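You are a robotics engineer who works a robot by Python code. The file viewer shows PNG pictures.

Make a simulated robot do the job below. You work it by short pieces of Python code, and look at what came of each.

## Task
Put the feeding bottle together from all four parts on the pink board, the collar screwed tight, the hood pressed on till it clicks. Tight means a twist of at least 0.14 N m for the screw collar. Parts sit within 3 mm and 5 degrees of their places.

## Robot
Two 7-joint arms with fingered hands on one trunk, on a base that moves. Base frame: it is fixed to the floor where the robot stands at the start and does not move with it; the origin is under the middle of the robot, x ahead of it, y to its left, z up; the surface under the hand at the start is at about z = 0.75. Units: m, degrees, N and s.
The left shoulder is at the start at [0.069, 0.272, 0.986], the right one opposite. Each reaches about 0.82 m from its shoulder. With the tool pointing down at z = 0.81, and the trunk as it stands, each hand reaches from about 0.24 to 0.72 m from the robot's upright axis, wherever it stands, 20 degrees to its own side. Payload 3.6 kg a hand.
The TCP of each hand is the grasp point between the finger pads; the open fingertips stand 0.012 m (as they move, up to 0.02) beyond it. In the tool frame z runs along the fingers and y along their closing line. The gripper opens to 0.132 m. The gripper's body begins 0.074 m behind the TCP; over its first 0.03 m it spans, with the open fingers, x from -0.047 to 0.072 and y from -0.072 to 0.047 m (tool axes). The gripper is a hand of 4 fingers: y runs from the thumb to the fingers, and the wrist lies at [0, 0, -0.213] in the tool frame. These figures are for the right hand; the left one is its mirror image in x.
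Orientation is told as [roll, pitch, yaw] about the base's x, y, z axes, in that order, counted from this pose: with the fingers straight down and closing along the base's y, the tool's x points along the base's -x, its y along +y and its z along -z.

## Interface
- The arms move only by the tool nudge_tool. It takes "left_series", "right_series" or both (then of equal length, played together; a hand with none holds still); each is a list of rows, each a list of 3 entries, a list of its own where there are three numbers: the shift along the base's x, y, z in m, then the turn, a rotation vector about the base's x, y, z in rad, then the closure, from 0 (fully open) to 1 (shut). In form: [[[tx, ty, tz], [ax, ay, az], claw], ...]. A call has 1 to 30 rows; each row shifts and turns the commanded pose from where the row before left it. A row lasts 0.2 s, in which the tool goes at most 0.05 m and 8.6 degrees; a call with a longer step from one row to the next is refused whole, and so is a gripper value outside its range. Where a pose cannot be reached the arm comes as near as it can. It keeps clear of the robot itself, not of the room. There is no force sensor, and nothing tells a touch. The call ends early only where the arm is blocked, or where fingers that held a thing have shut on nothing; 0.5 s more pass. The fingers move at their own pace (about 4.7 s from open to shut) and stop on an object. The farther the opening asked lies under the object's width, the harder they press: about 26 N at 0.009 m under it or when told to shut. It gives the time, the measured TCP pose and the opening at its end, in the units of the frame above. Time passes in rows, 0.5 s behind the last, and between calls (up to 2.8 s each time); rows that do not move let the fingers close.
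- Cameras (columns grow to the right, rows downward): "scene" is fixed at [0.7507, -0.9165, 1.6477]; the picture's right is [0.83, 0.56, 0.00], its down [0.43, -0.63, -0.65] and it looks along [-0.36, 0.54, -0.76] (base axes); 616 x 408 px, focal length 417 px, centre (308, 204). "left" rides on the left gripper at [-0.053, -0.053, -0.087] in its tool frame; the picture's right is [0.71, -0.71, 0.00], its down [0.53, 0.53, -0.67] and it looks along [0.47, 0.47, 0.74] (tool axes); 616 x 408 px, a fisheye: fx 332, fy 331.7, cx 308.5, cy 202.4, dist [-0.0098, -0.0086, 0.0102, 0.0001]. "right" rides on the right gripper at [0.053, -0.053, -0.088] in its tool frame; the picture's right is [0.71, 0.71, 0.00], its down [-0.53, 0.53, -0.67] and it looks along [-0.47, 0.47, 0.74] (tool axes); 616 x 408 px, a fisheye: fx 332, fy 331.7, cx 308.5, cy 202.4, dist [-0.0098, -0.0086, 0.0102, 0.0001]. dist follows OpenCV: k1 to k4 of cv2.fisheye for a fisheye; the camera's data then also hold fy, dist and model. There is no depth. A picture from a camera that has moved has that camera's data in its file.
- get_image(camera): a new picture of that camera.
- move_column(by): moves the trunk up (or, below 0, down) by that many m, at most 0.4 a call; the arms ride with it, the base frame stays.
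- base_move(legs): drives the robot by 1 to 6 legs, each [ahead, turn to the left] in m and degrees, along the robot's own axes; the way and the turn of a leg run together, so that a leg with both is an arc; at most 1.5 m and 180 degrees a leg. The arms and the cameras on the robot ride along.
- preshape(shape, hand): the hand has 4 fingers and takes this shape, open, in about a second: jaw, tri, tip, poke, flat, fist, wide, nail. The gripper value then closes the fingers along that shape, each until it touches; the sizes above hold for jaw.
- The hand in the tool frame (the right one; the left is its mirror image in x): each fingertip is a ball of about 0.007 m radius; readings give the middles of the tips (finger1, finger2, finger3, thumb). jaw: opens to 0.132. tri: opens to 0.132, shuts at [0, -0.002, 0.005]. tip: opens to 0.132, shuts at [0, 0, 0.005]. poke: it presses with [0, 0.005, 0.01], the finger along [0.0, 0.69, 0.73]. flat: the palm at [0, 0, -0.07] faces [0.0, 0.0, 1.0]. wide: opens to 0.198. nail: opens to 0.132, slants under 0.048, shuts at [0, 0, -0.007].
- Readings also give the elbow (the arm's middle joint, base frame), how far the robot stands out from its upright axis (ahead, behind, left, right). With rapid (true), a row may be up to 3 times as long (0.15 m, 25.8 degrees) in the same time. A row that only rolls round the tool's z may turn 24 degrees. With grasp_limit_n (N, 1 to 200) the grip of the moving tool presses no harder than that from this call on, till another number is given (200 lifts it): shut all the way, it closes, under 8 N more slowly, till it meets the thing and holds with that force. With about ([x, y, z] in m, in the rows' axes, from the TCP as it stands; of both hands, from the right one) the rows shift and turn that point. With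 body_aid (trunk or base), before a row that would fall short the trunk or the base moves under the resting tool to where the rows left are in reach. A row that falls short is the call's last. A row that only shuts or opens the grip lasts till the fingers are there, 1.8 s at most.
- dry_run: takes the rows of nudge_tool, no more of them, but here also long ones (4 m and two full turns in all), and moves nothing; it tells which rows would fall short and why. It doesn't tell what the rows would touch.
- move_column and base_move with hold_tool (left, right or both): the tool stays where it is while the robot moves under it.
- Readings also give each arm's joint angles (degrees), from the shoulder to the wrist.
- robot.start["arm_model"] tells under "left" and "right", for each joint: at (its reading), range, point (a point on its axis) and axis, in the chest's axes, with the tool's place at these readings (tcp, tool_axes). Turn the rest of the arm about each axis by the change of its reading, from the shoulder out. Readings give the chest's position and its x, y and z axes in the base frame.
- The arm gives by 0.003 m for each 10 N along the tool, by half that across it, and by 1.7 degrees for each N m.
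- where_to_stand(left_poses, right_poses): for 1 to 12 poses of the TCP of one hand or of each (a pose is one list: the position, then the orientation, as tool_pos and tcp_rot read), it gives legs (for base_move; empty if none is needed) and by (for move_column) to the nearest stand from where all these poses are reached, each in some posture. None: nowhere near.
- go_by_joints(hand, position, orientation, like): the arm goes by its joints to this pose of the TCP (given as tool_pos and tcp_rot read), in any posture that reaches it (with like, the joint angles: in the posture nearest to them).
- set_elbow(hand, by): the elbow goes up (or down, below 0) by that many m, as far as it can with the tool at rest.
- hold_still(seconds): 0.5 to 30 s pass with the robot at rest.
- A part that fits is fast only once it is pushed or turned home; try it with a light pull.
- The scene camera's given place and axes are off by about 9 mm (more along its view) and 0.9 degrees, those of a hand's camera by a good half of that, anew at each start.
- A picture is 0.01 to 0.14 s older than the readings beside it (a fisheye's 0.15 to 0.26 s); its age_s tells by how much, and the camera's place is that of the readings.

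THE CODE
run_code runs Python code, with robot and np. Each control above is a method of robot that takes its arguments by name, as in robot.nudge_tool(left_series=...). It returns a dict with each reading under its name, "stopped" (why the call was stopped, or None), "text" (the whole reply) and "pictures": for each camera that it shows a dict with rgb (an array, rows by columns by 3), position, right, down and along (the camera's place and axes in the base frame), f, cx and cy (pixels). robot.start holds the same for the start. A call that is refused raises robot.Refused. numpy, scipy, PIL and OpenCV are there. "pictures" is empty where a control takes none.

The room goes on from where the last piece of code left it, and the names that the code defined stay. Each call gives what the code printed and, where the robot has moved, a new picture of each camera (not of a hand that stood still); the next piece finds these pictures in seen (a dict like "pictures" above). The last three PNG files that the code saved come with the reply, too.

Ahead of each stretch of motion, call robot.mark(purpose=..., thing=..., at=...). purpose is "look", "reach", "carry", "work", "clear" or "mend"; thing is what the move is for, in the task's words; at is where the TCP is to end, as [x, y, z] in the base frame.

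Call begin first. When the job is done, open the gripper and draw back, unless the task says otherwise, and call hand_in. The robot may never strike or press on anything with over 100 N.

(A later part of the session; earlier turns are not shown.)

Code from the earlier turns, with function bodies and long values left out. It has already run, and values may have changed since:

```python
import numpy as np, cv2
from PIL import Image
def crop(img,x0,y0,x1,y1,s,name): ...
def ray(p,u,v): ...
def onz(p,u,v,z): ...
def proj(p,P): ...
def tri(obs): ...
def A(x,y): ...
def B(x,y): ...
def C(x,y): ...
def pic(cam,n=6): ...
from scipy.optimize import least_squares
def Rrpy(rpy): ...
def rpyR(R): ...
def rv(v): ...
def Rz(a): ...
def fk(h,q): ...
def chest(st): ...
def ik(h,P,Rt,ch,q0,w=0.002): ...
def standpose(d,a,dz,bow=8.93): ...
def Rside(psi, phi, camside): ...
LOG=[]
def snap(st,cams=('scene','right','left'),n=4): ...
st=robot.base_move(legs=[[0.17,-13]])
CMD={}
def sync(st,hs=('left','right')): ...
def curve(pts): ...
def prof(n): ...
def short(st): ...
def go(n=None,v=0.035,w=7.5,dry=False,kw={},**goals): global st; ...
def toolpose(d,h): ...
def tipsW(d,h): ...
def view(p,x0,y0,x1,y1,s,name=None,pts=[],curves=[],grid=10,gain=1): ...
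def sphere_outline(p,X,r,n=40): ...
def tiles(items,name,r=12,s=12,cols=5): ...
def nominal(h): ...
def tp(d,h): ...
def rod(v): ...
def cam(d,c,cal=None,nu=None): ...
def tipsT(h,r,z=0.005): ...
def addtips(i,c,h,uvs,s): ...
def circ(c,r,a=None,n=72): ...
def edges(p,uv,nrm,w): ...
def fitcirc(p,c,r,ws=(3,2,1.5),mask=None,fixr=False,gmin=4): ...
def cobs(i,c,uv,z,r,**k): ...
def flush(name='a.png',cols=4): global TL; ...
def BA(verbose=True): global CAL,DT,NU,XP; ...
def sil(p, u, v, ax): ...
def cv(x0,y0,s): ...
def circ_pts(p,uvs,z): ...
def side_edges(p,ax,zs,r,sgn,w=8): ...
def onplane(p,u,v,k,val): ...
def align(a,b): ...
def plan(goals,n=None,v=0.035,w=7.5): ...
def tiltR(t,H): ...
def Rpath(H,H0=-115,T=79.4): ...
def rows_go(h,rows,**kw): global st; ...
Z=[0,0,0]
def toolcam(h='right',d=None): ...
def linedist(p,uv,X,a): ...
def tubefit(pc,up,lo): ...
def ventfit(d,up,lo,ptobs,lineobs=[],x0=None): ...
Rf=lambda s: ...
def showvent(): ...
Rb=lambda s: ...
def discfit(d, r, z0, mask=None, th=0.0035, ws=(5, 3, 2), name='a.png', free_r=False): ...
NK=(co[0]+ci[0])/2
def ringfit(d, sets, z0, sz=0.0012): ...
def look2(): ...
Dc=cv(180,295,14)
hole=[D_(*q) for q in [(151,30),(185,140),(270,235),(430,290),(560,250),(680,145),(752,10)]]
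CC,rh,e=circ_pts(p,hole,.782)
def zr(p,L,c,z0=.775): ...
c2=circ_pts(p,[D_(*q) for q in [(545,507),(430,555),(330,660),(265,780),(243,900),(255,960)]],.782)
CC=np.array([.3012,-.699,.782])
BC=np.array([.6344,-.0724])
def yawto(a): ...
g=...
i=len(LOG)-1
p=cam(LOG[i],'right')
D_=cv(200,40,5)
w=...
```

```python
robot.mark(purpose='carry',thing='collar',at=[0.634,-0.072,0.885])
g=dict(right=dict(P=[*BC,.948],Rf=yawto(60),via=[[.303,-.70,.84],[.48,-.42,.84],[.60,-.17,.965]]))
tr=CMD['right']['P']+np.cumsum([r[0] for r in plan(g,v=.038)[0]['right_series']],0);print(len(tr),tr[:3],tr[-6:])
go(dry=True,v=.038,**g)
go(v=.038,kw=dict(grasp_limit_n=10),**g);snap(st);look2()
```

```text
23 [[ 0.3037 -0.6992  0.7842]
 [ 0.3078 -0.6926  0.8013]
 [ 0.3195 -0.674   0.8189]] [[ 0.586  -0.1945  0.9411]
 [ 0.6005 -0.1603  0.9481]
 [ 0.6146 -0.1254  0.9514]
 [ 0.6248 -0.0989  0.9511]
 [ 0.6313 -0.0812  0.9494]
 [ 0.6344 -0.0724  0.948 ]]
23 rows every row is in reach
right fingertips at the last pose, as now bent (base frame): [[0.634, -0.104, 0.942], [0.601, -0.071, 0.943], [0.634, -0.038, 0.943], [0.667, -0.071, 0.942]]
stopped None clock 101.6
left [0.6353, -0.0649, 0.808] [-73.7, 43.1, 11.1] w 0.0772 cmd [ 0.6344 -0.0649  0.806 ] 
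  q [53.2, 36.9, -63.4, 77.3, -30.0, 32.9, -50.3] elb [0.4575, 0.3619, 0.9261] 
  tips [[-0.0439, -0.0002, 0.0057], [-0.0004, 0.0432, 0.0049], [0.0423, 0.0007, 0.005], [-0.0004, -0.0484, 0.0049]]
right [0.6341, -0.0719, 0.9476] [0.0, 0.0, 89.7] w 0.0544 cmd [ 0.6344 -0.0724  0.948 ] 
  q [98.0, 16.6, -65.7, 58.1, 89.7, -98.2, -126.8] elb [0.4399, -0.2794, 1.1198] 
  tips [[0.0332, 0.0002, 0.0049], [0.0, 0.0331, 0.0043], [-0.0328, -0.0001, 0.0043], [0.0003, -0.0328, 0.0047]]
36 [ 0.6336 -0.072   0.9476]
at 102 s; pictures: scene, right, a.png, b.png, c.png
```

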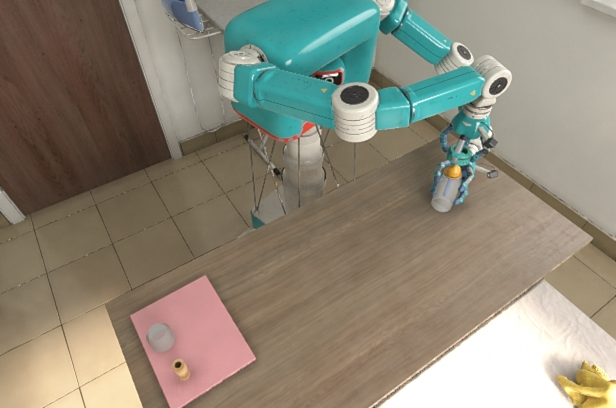

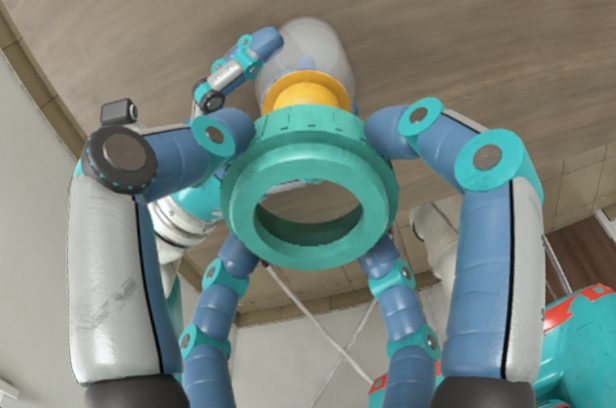

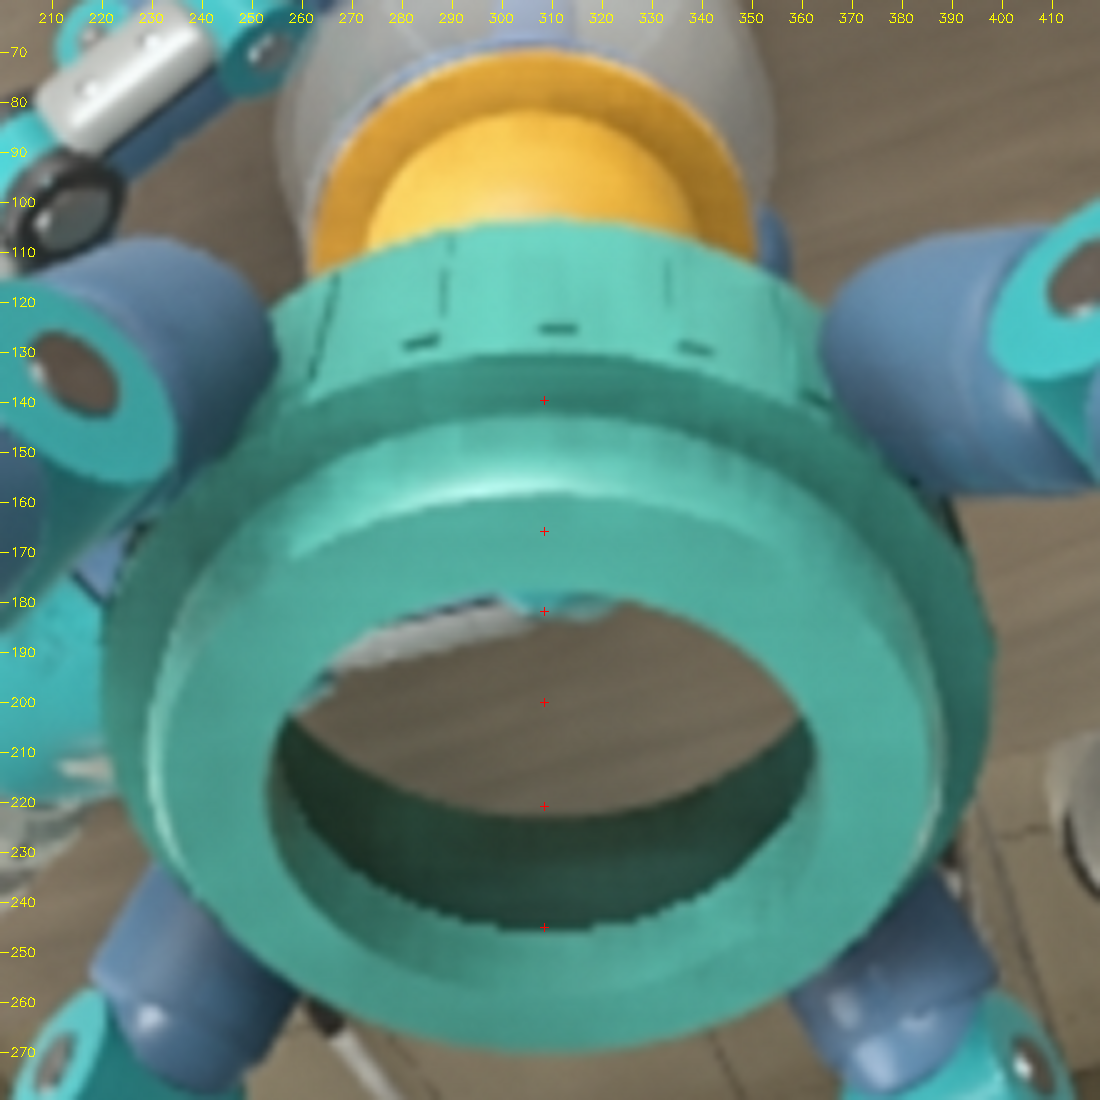

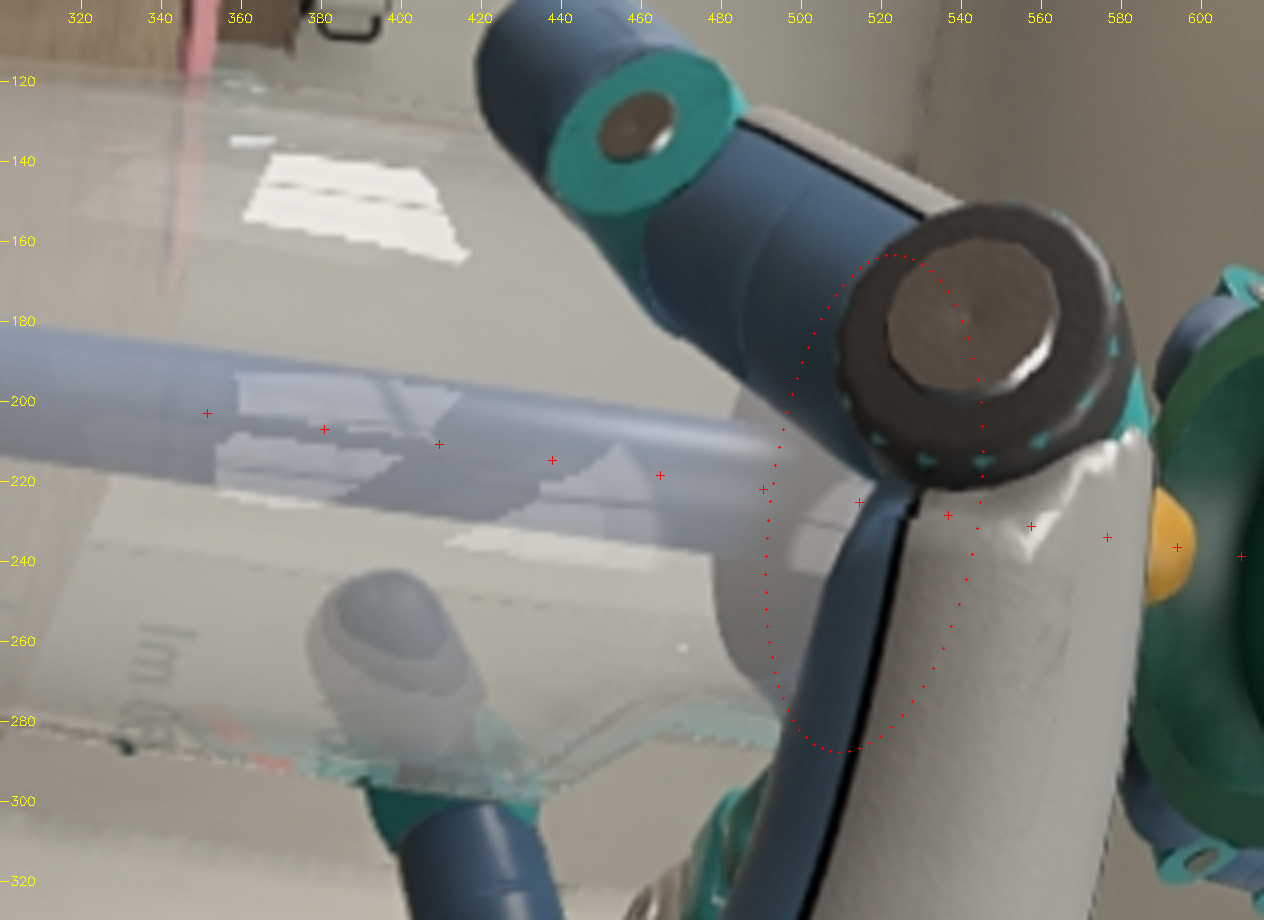

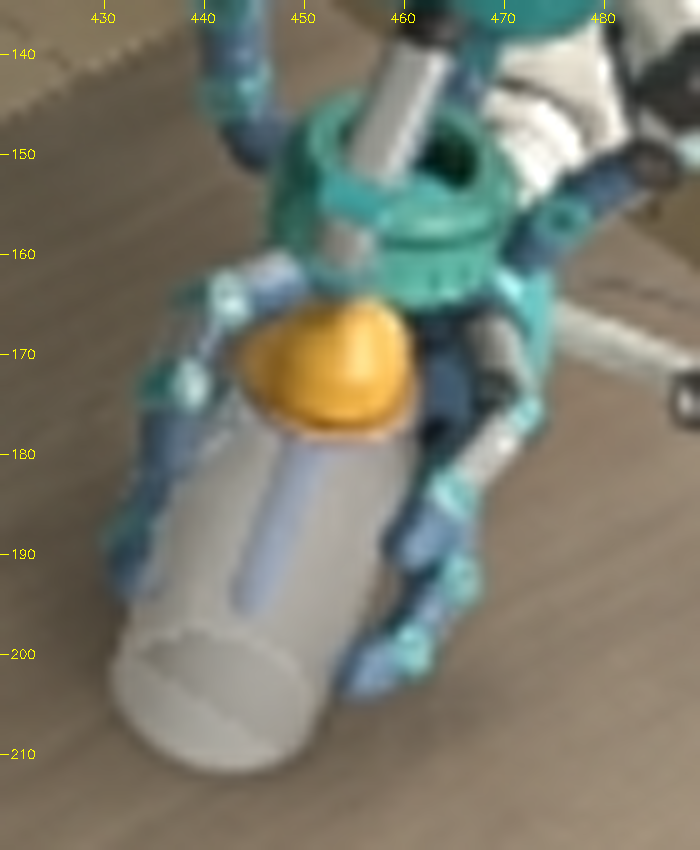

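```python
go(v=.012,right=dict(P=CMD['right']['P']+[.0006,-.0005,-.046]),kw=dict(grasp_limit_n=10));snap(st);look2()
```

```text
stopped None clock 103.1
left [0.6353, -0.0648, 0.808] [-73.7, 43.1, 11.1] w 0.0772 cmd [ 0.6344 -0.0649  0.806 ] 
  q [53.3, 37.0, -63.5, 77.5, -30.0, 32.8, -50.2] elb [0.4611, 0.3621, 0.9275] 
  tips [[-0.0439, -0.0002, 0.0057], [-0.0004, 0.0432, 0.0049], [0.0423, 0.0007, 0.005], [-0.0004, -0.0484, 0.0049]]
right [0.6353, -0.0718, 0.9002] [-0.1, 0.0, 89.7] w 0.0544 cmd [ 0.635  -0.0729  0.902 ] 
  q [94.4, 16.1, -69.0, 59.2, 88.3, -93.5, -126.5] elb [0.4409, -0.2863, 1.0973] 
  tips [[0.0332, 0.0002, 0.0049], [0.0, 0.0331, 0.0043], [-0.0328, -0.0001, 0.0043], [0.0003, -0.0328, 0.0047]]
37 [ 0.6348 -0.0718  0.9001]
at 103 s; pictures: scene, right, a.png, b.png, c.png
```

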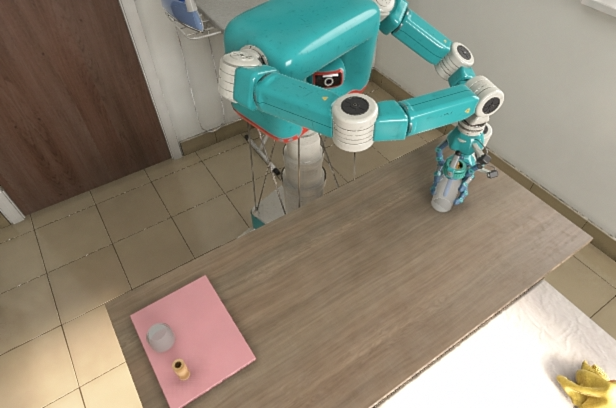

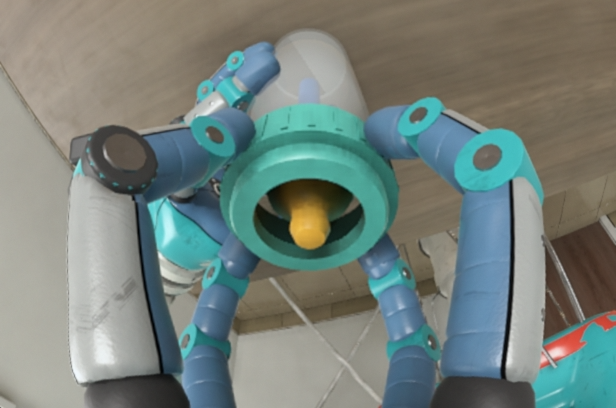

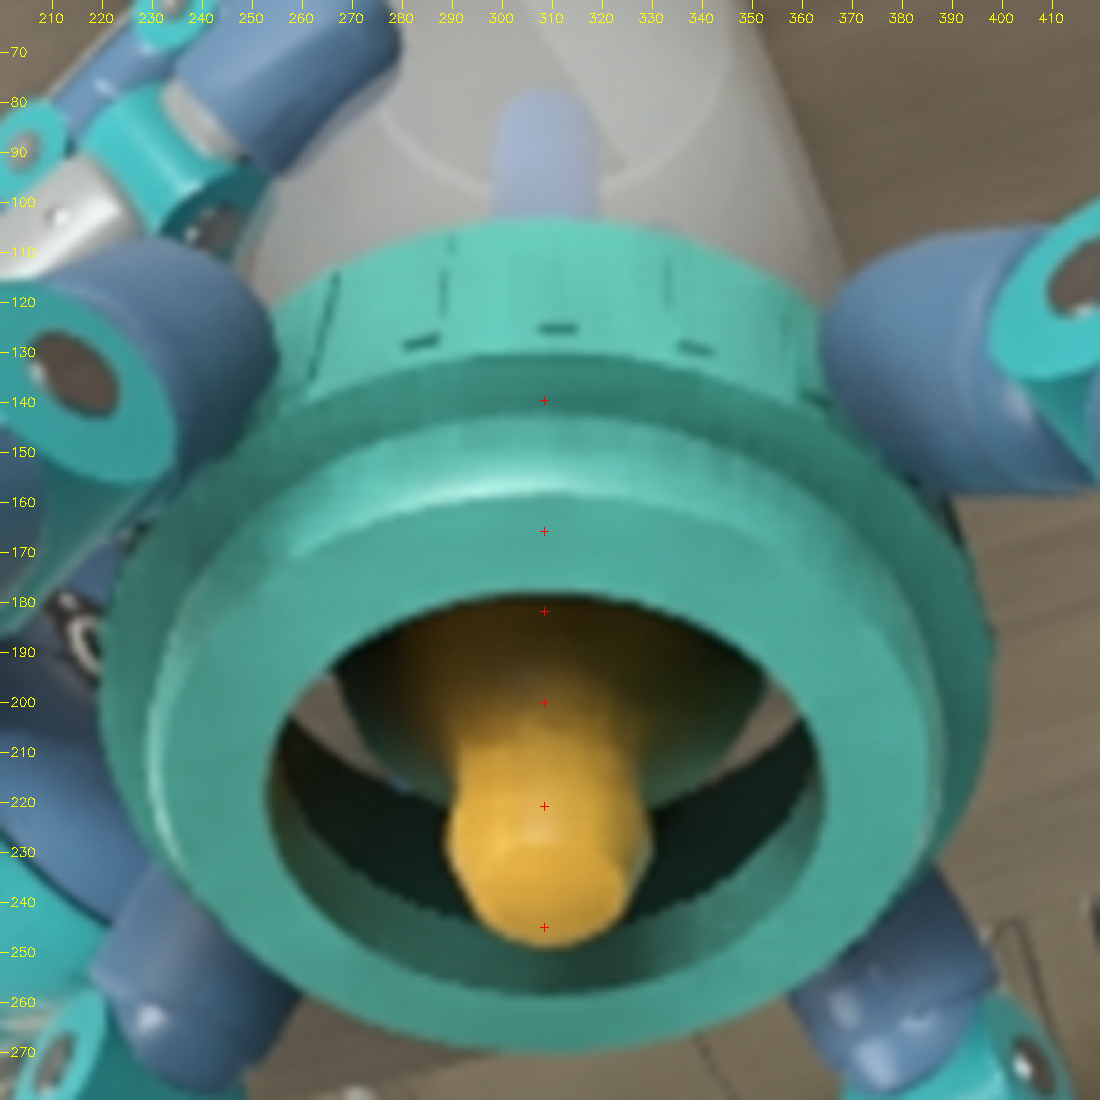

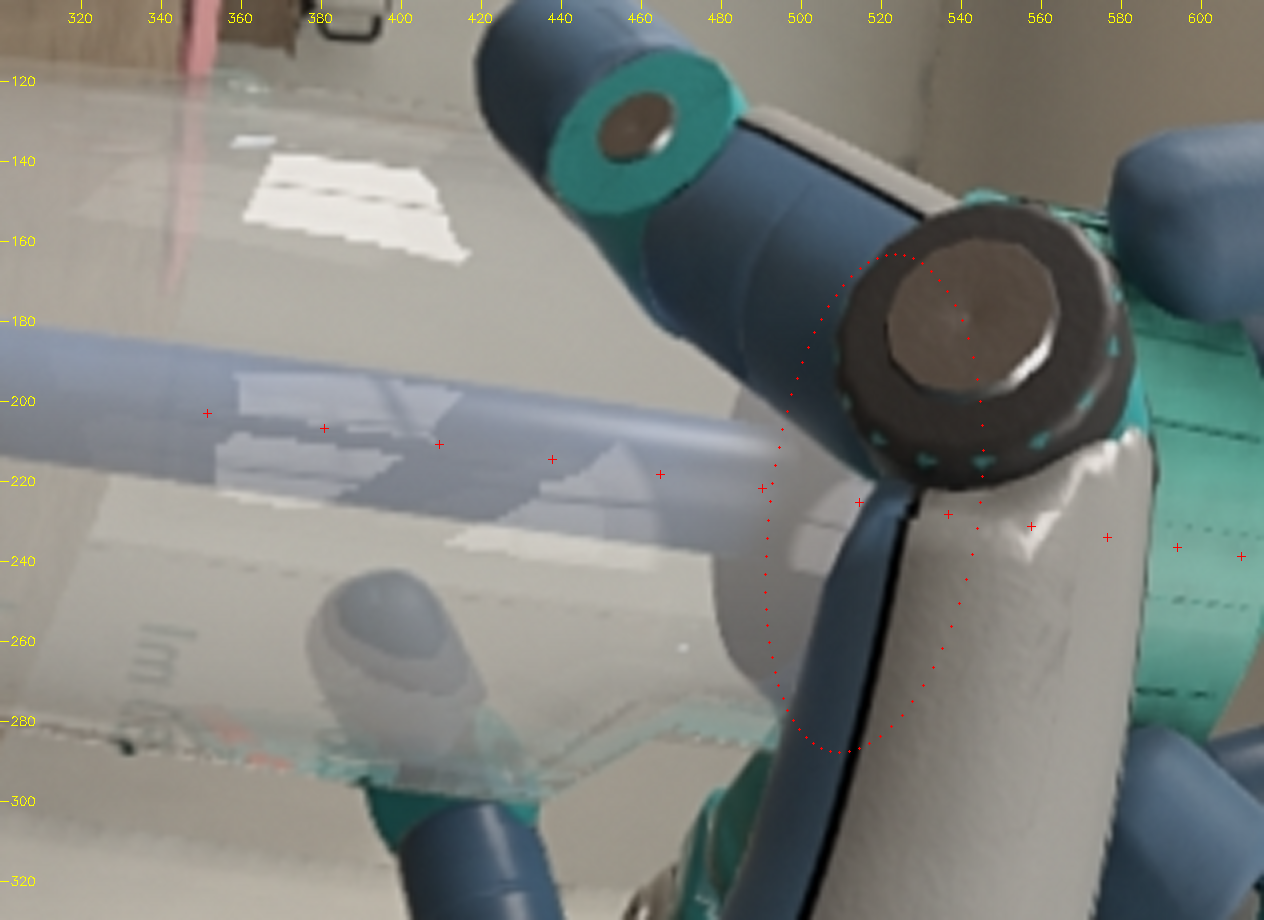

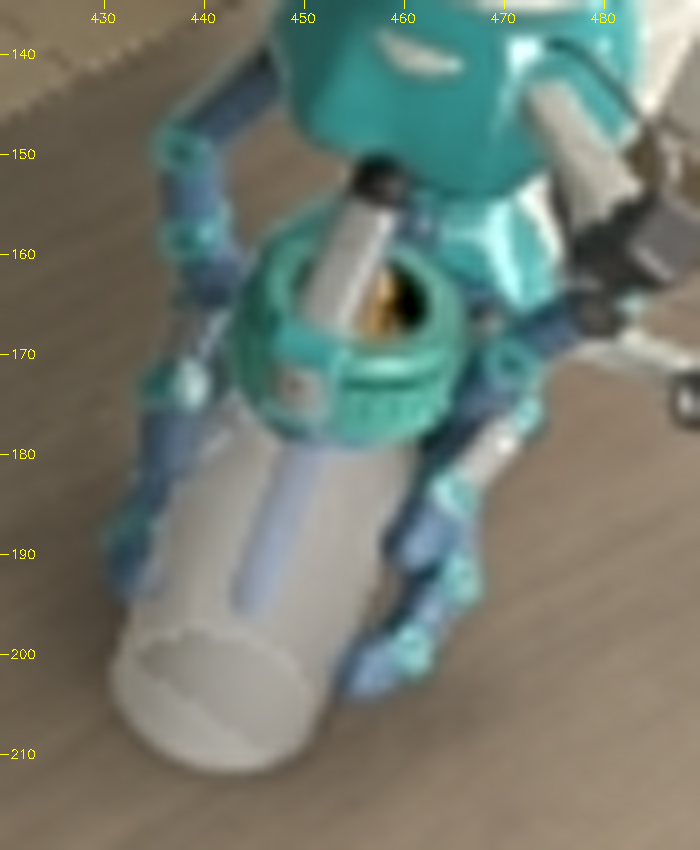

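```python
d=LOG[-1];p=cam(d,'left');Db=cv(300,100,4)
print(sil(p,*Db(982,189),NK),sil(p,*Db(1100,214),NK))
p36=cam(LOG[36],'left');print('nipple',sil(p36,*Db(1160,488),NK),sil(p36,*Db(1150,604),NK))
pc=toolcam();Da=cv(200,60,5)
print('nipple top in tool',onz(pc,*Da(549,899),.9003-.9175))
ringfit(d,[(.017,0,[Da(*q) for q in [(265,790),(545,591),(827,785),(545,996),(330,672),(765,675)]]),(.029,.007,[Da(*q) for q in [(100,690),(992,690),(545,352)]]),(.029,.0232,[Da(550,216)])],-.0095)
# left thumb's middle knuckle, from two right-camera views
print(tri([(cam(LOG[21],'right'),393,92),(cam(LOG[36],'right'),212,102),(cam(LOG[25],'scene'),469,169)]))
print(tri([(cam(LOG[21],'right'),307,7.5),(cam(LOG[22],'right'),296,24),(cam(LOG[25],'scene'),442.7,165)]))
```

```text
[0.0293 0.8827] [0.0296 0.8964]
nipple [0.0055 0.9126] [-0.0059  0.9134]
nipple top in tool [-0.0003  0.0007 -0.0172]
tool [ 0.0003 -0.0001 -0.0114] world [ 0.0001 -0.0002  0.0114] [-1.6  1.1  1.4  1.1  0.2 -0.2 -0.3 -0.2 -0.1 -2.6  1.5]
(array([ 0.6687, -0.0344,  0.8747]), [array([-2.6174,  2.9046]), array([-0.6835, 12.0791]), array([0.6662, 1.8558])])
(array([ 0.5988, -0.0353,  0.8592]), [array([-2.3089, -1.5238]), array([2.382 , 1.6429]), array([0.1926, 0.0647])])
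at 103 s; pictures: none, as the robot has not moved
```

```python
rows_go('right',[[[-.0005,.0004,-.003],Z,.66]]+[[[0,0,-.0028],Z,.66]]*4,grasp_limit_n=10);snap(st);look2()
```

```text
stopped None clock 104.6
left [0.6353, -0.0649, 0.808] [-73.7, 43.1, 11.1] w 0.0772 cmd [ 0.6344 -0.0649  0.806 ] 
  q [53.3, 37.0, -63.5, 77.4, -30.0, 32.8, -50.2] elb [0.4611, 0.3621, 0.9275] 
  tips [[-0.0439, -0.0002, 0.0057], [-0.0004, 0.0432, 0.0049], [0.0423, 0.0007, 0.005], [-0.0004, -0.0484, 0.0049]]
right [0.6321, -0.0722, 0.8878] [0.0, 0.0, 89.7] w 0.0542 cmd [ 0.6345 -0.0725  0.8878] 
  q [93.1, 15.9, -69.4, 59.9, 87.5, -92.5, -126.1] elb [0.439, -0.285, 1.0888] 
  tips [[0.0332, 0.0002, 0.0049], [0.0, 0.0331, 0.0043], [-0.0323, 0.0, 0.0054], [0.0003, -0.0328, 0.0047]]
38 [ 0.633  -0.0717  0.8872]
at 105 s; pictures: scene, right, a.png, b.png, c.png
```

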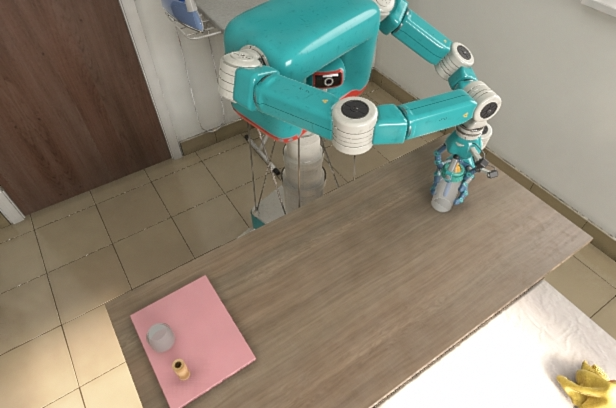

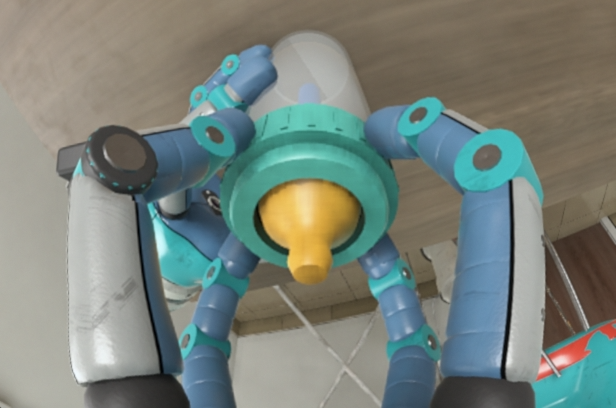

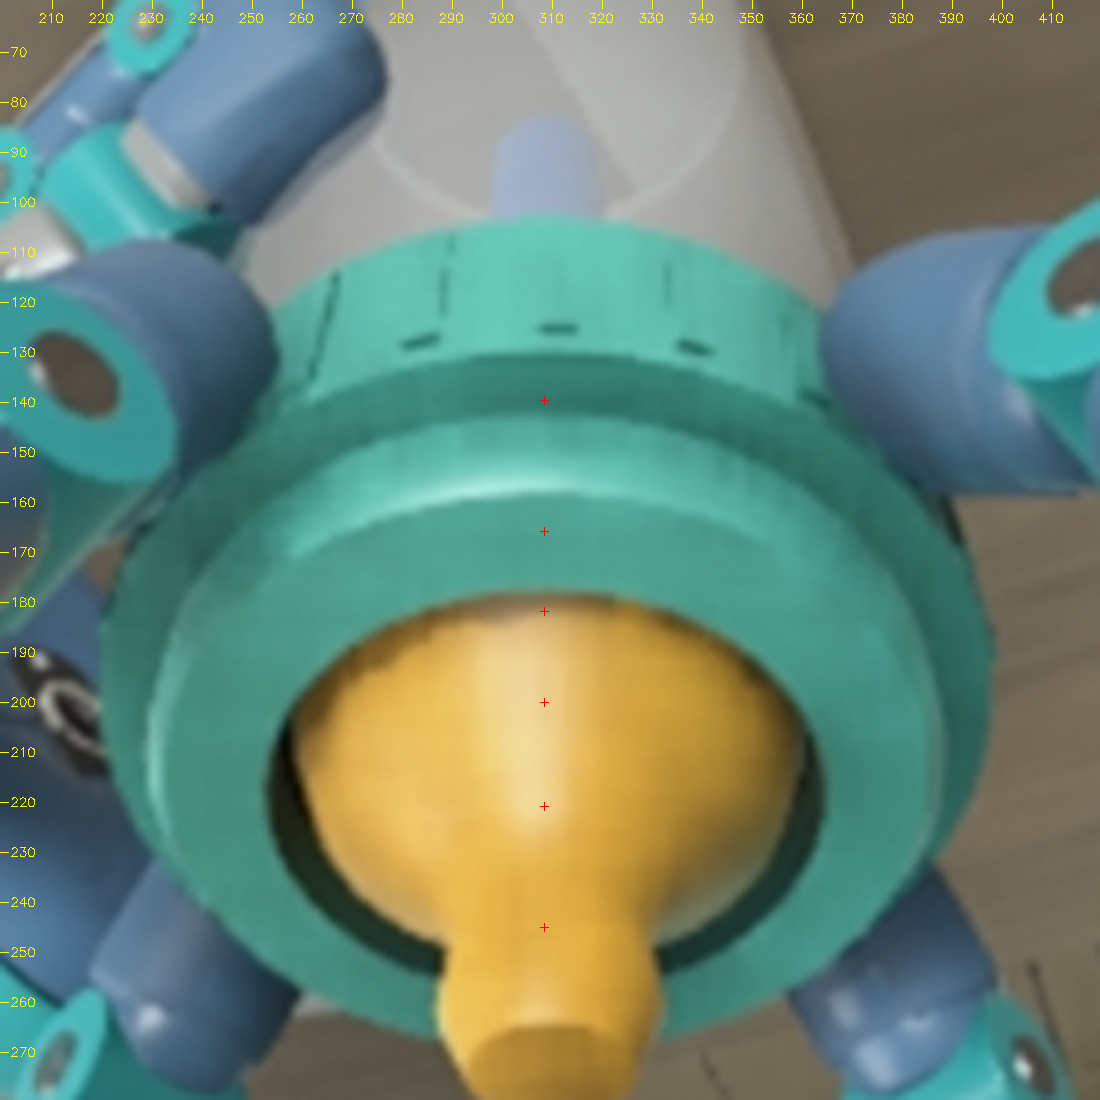

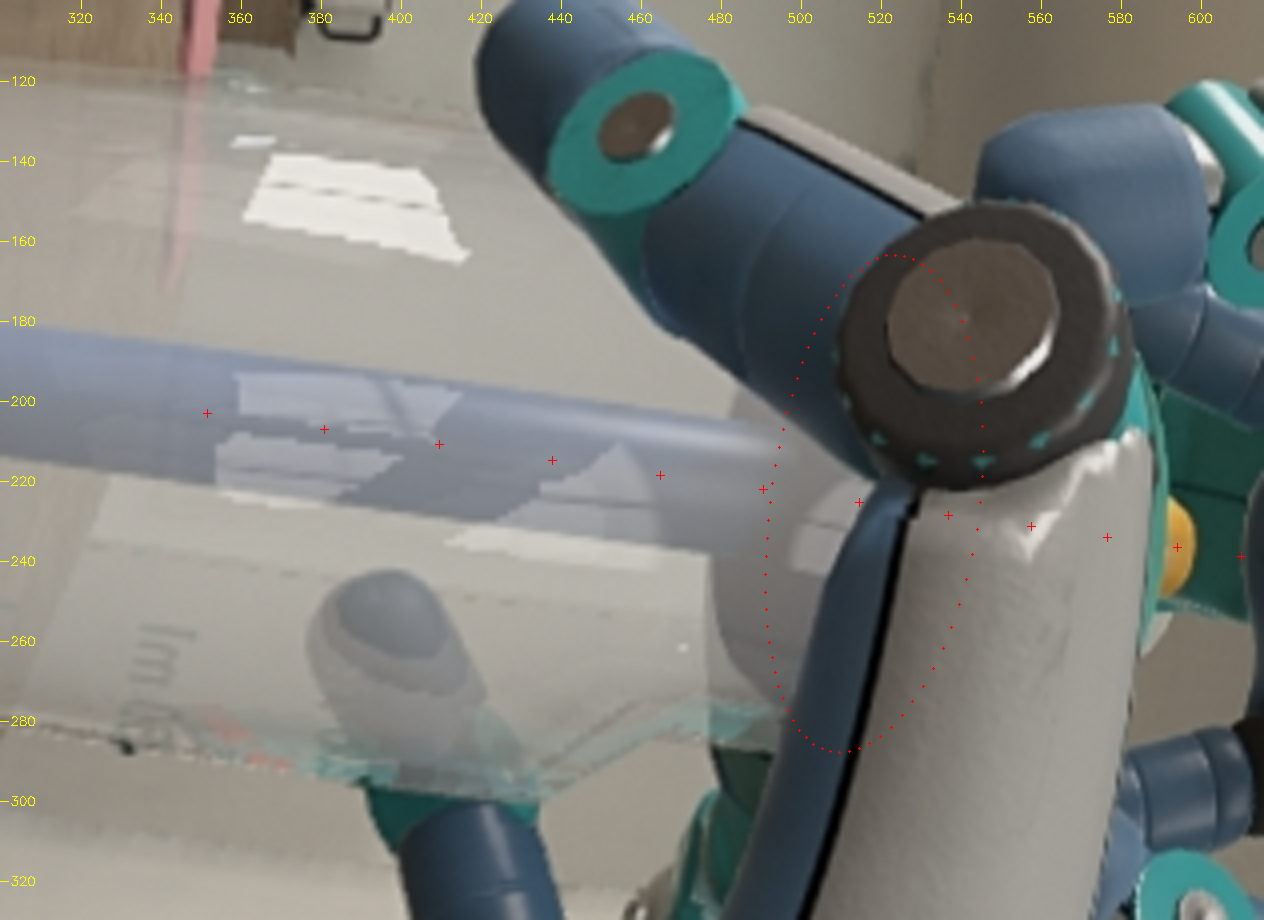

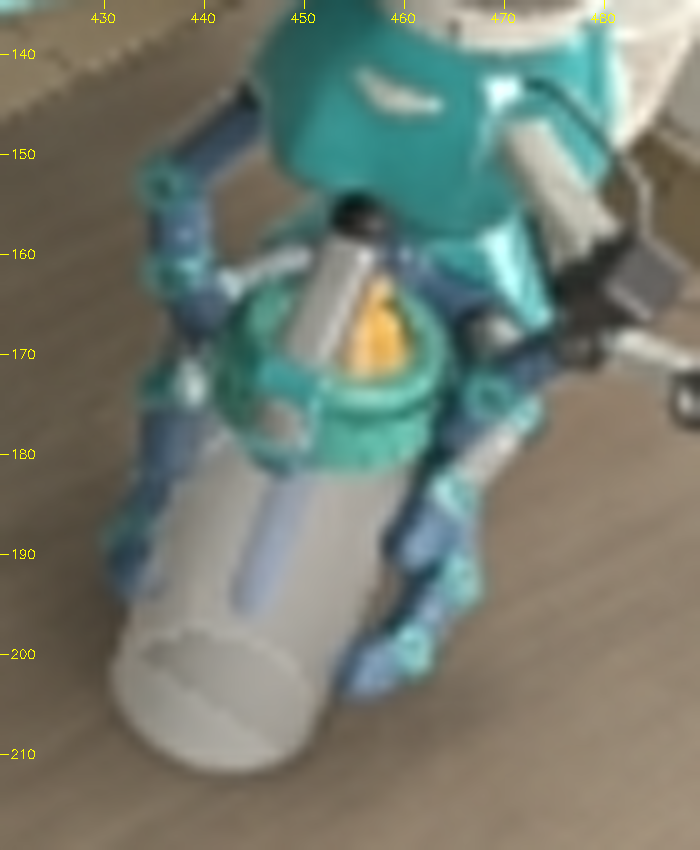

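```python
def edge1(p,u,v,du,dv,w,n=5):
    pts=np.array([[u+dv*k,v+du*k] for k in range(-n,n+1,2)],float)
    E,g,ok=edges(p,pts,np.tile([du,dv],(len(pts),1)).astype(float),w);return np.median(E[:,0 if du else 1])
def status(i=-1):
    d=LOG[i];pc=toolcam('right',d);im=d['right']['rgb'].astype(int)
    col=(im[230:380,305:315,0]-im[230:380,305:315,2]).mean(1);j=np.where(col>60)[0].max();vn=230+j+(col[j]-60)/(col[j]-col[j+1])
    zn=least_squares(lambda z:proj(pc,[-.0032,.0032,z[0]])[0,1]-vn,[-.03],x_scale=.001).x[0]
    vb=edge1(pc,309,104,0,1,7)
    zb=least_squares(lambda z:proj(pc,[.0205,-.0205,z[0]])[0,1]-vb,[.013],x_scale=.001).x[0]
    L=d['left']['rgb'].astype(float);pr_=L[246:256,440:485].mean((0,2));g=pr_[:-2]-pr_[2:]
    print('nipple z_tool %.4f (TCP z %.4f) collar bottom z_tool %.4f -> collar bottom z %.4f; left edge u %d; cmd z %.4f'%(zn,.9175+zn,zb,.9175+zn-zb,441+g.argmax(),CMD['right']['P'][2]))
def look3():
    status();i=len(LOG)-1
    Image.fromarray(np.hstack([view(LOG[k]['right'],210,20,410,320,3.6,grid=20) for k in (i-1,i)])).save('a.png')
    Image.fromarray(np.vstack([view(LOG[k]['left'],180,100,616,330,2.6,grid=20) for k in (i-1,i)])).save('b.png')
status(37);status(38)
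rows_go('right',[[[0,0,-.0017],Z,.66]]*3,grasp_limit_n=10);snap(st);look3()
```

```text
nipple z_tool -0.0173 (TCP z 0.9002) collar bottom z_tool 0.0130 -> collar bottom z 0.8872; left edge u 478; cmd z 0.8878
nipple z_tool -0.0306 (TCP z 0.8869) collar bottom z_tool 0.0133 -> collar bottom z 0.8736; left edge u 478; cmd z 0.8878
stopped None clock 105.7
left [0.6342, -0.0639, 0.807] [-73.5, 43.1, 11.2] w 0.0768 cmd [ 0.6344 -0.0649  0.806 ] 
  q [53.4, 37.0, -63.6, 77.5, -30.1, 32.8, -50.1] elb [0.4611, 0.3621, 0.9275] 
  tips [[-0.0439, -0.0002, 0.0057], [-0.0004, 0.0432, 0.0049], [0.0423, 0.0007, 0.005], [-0.0004, -0.0484, 0.0049]]
right [0.6349, -0.071, 0.884] [-0.1, -0.1, 89.7] w 0.0538 cmd [ 0.6345 -0.0725  0.8827] 
  q [92.7, 15.8, -69.5, 59.9, 87.2, -92.1, -126.1] elb [0.4416, -0.2863, 1.0898] 
  tips [[0.0319, 0.0, 0.0045], [0.0, 0.0331, 0.0043], [-0.0323, 0.0, 0.0054], [0.0003, -0.0328, 0.0047]]
nipple z_tool -0.0348 (TCP z 0.8827) collar bottom z_tool 0.0126 -> collar bottom z 0.8701; left edge u 478; cmd z 0.8827
at 106 s; pictures: scene, right, a.png, b.png
```

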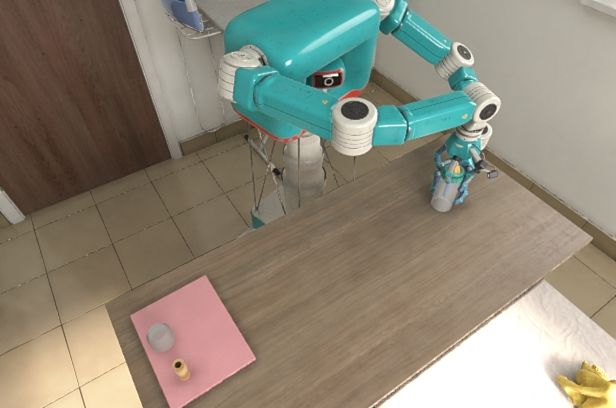

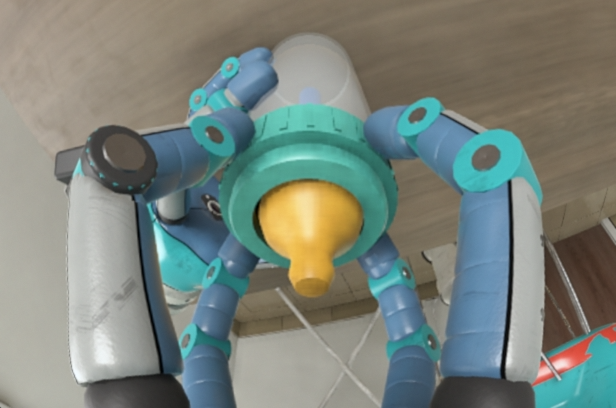

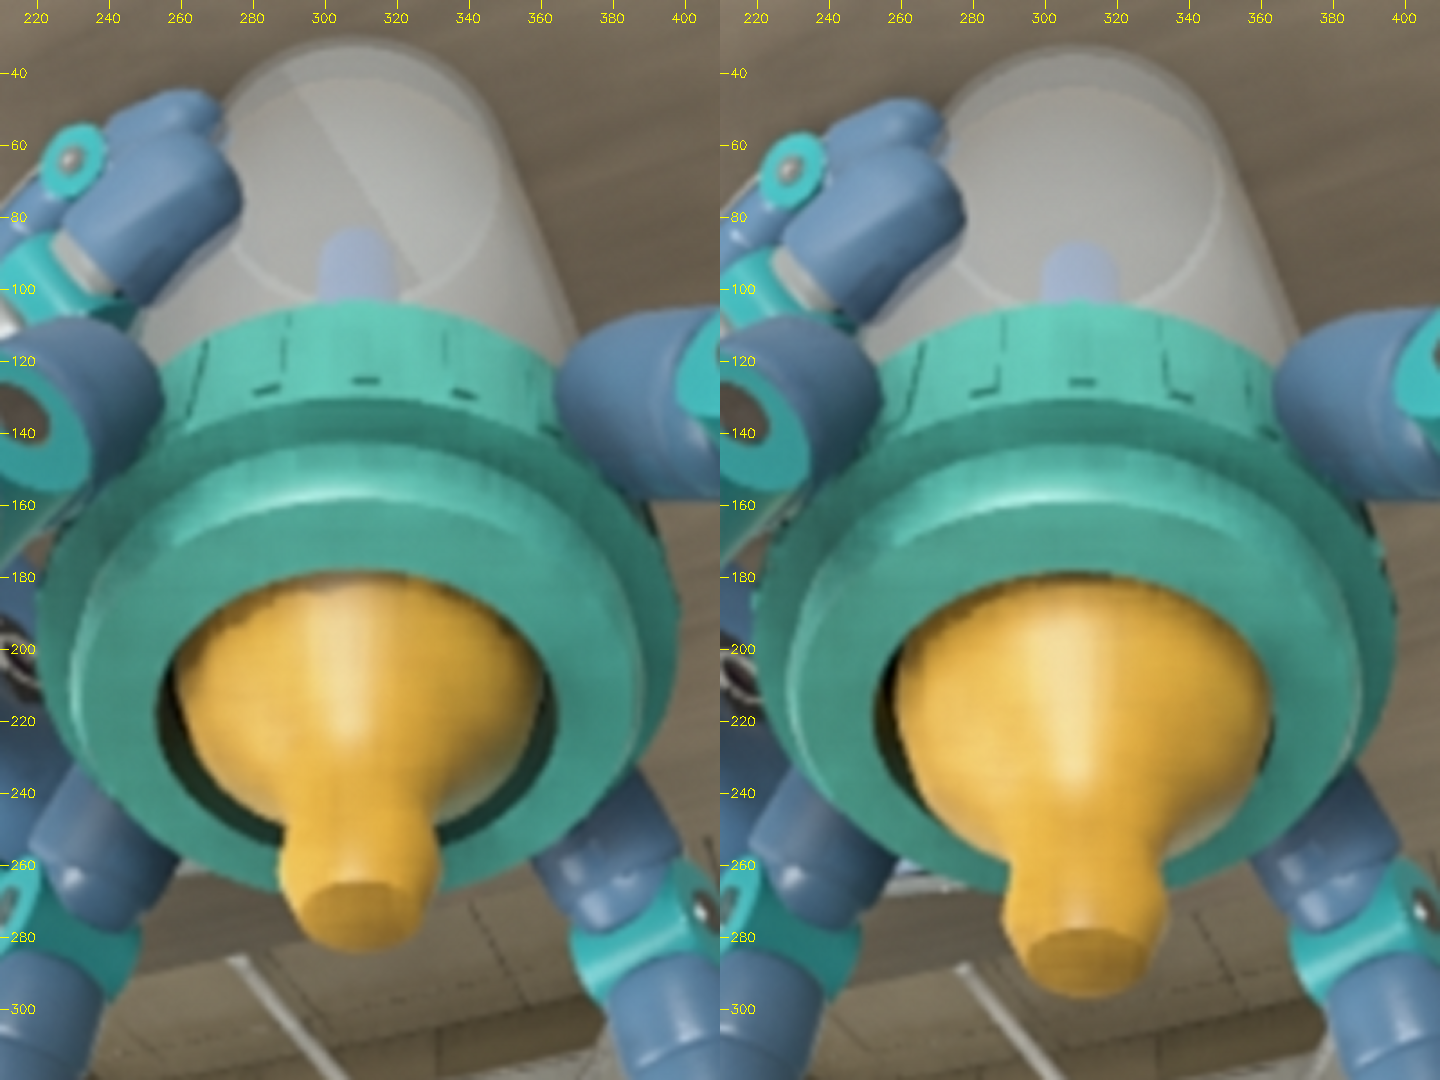

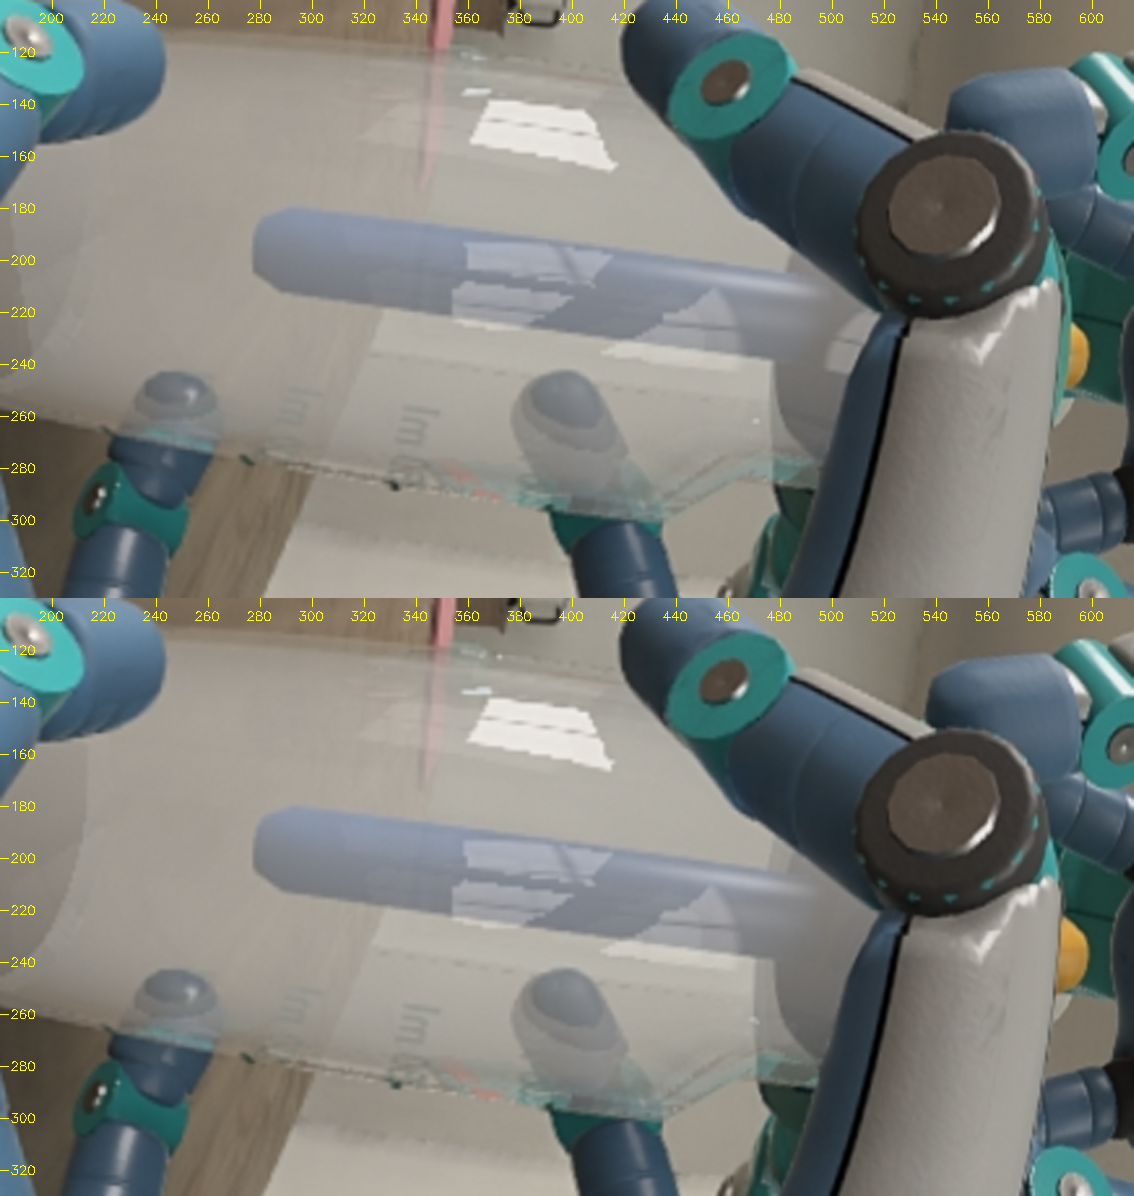

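```python
robot.mark(purpose='work',thing='collar',at=[0.634,-0.072,0.879])
def screw(deg,dz,c=.66,lim=10,step=8.4):
    n=int(np.ceil(abs(deg)/step));rows_go('right',[[[0,0,dz/n],[0,0,-np.radians(deg/n)],c]]*n,grasp_limit_n=lim)
screw(90,-.001);snap(st);look3()
```

```text
stopped None clock 108.4
left [0.634, -0.064, 0.807] [-73.5, 43.2, 11.3] w 0.0768 cmd [ 0.6344 -0.0649  0.806 ] 
  q [53.4, 37.0, -63.6, 77.4, -30.0, 32.8, -50.0] elb [0.4611, 0.3621, 0.9275] 
  tips [[-0.0439, -0.0002, 0.0057], [-0.0004, 0.0432, 0.0049], [0.0423, 0.0007, 0.005], [-0.0004, -0.0484, 0.0049]]
right [0.6351, -0.0712, 0.8832] [0.0, -0.1, 0.0] w 0.0541 cmd [ 0.6345 -0.0725  0.8817] 
  q [91.6, 15.3, -67.5, 59.9, 84.9, -93.4, -36.4] elb [0.4392, -0.2826, 1.0843] 
  tips [[0.0333, 0.0013, 0.005], [0.0, 0.0331, 0.0043], [-0.0323, 0.0, 0.0054], [0.0003, -0.0328, 0.0047]]
nipple z_tool -0.0318 (TCP z 0.8857) collar bottom z_tool 0.0123 -> collar bottom z 0.8734; left edge u 478; cmd z 0.8817
at 108 s; pictures: scene, right, a.png, b.png
```

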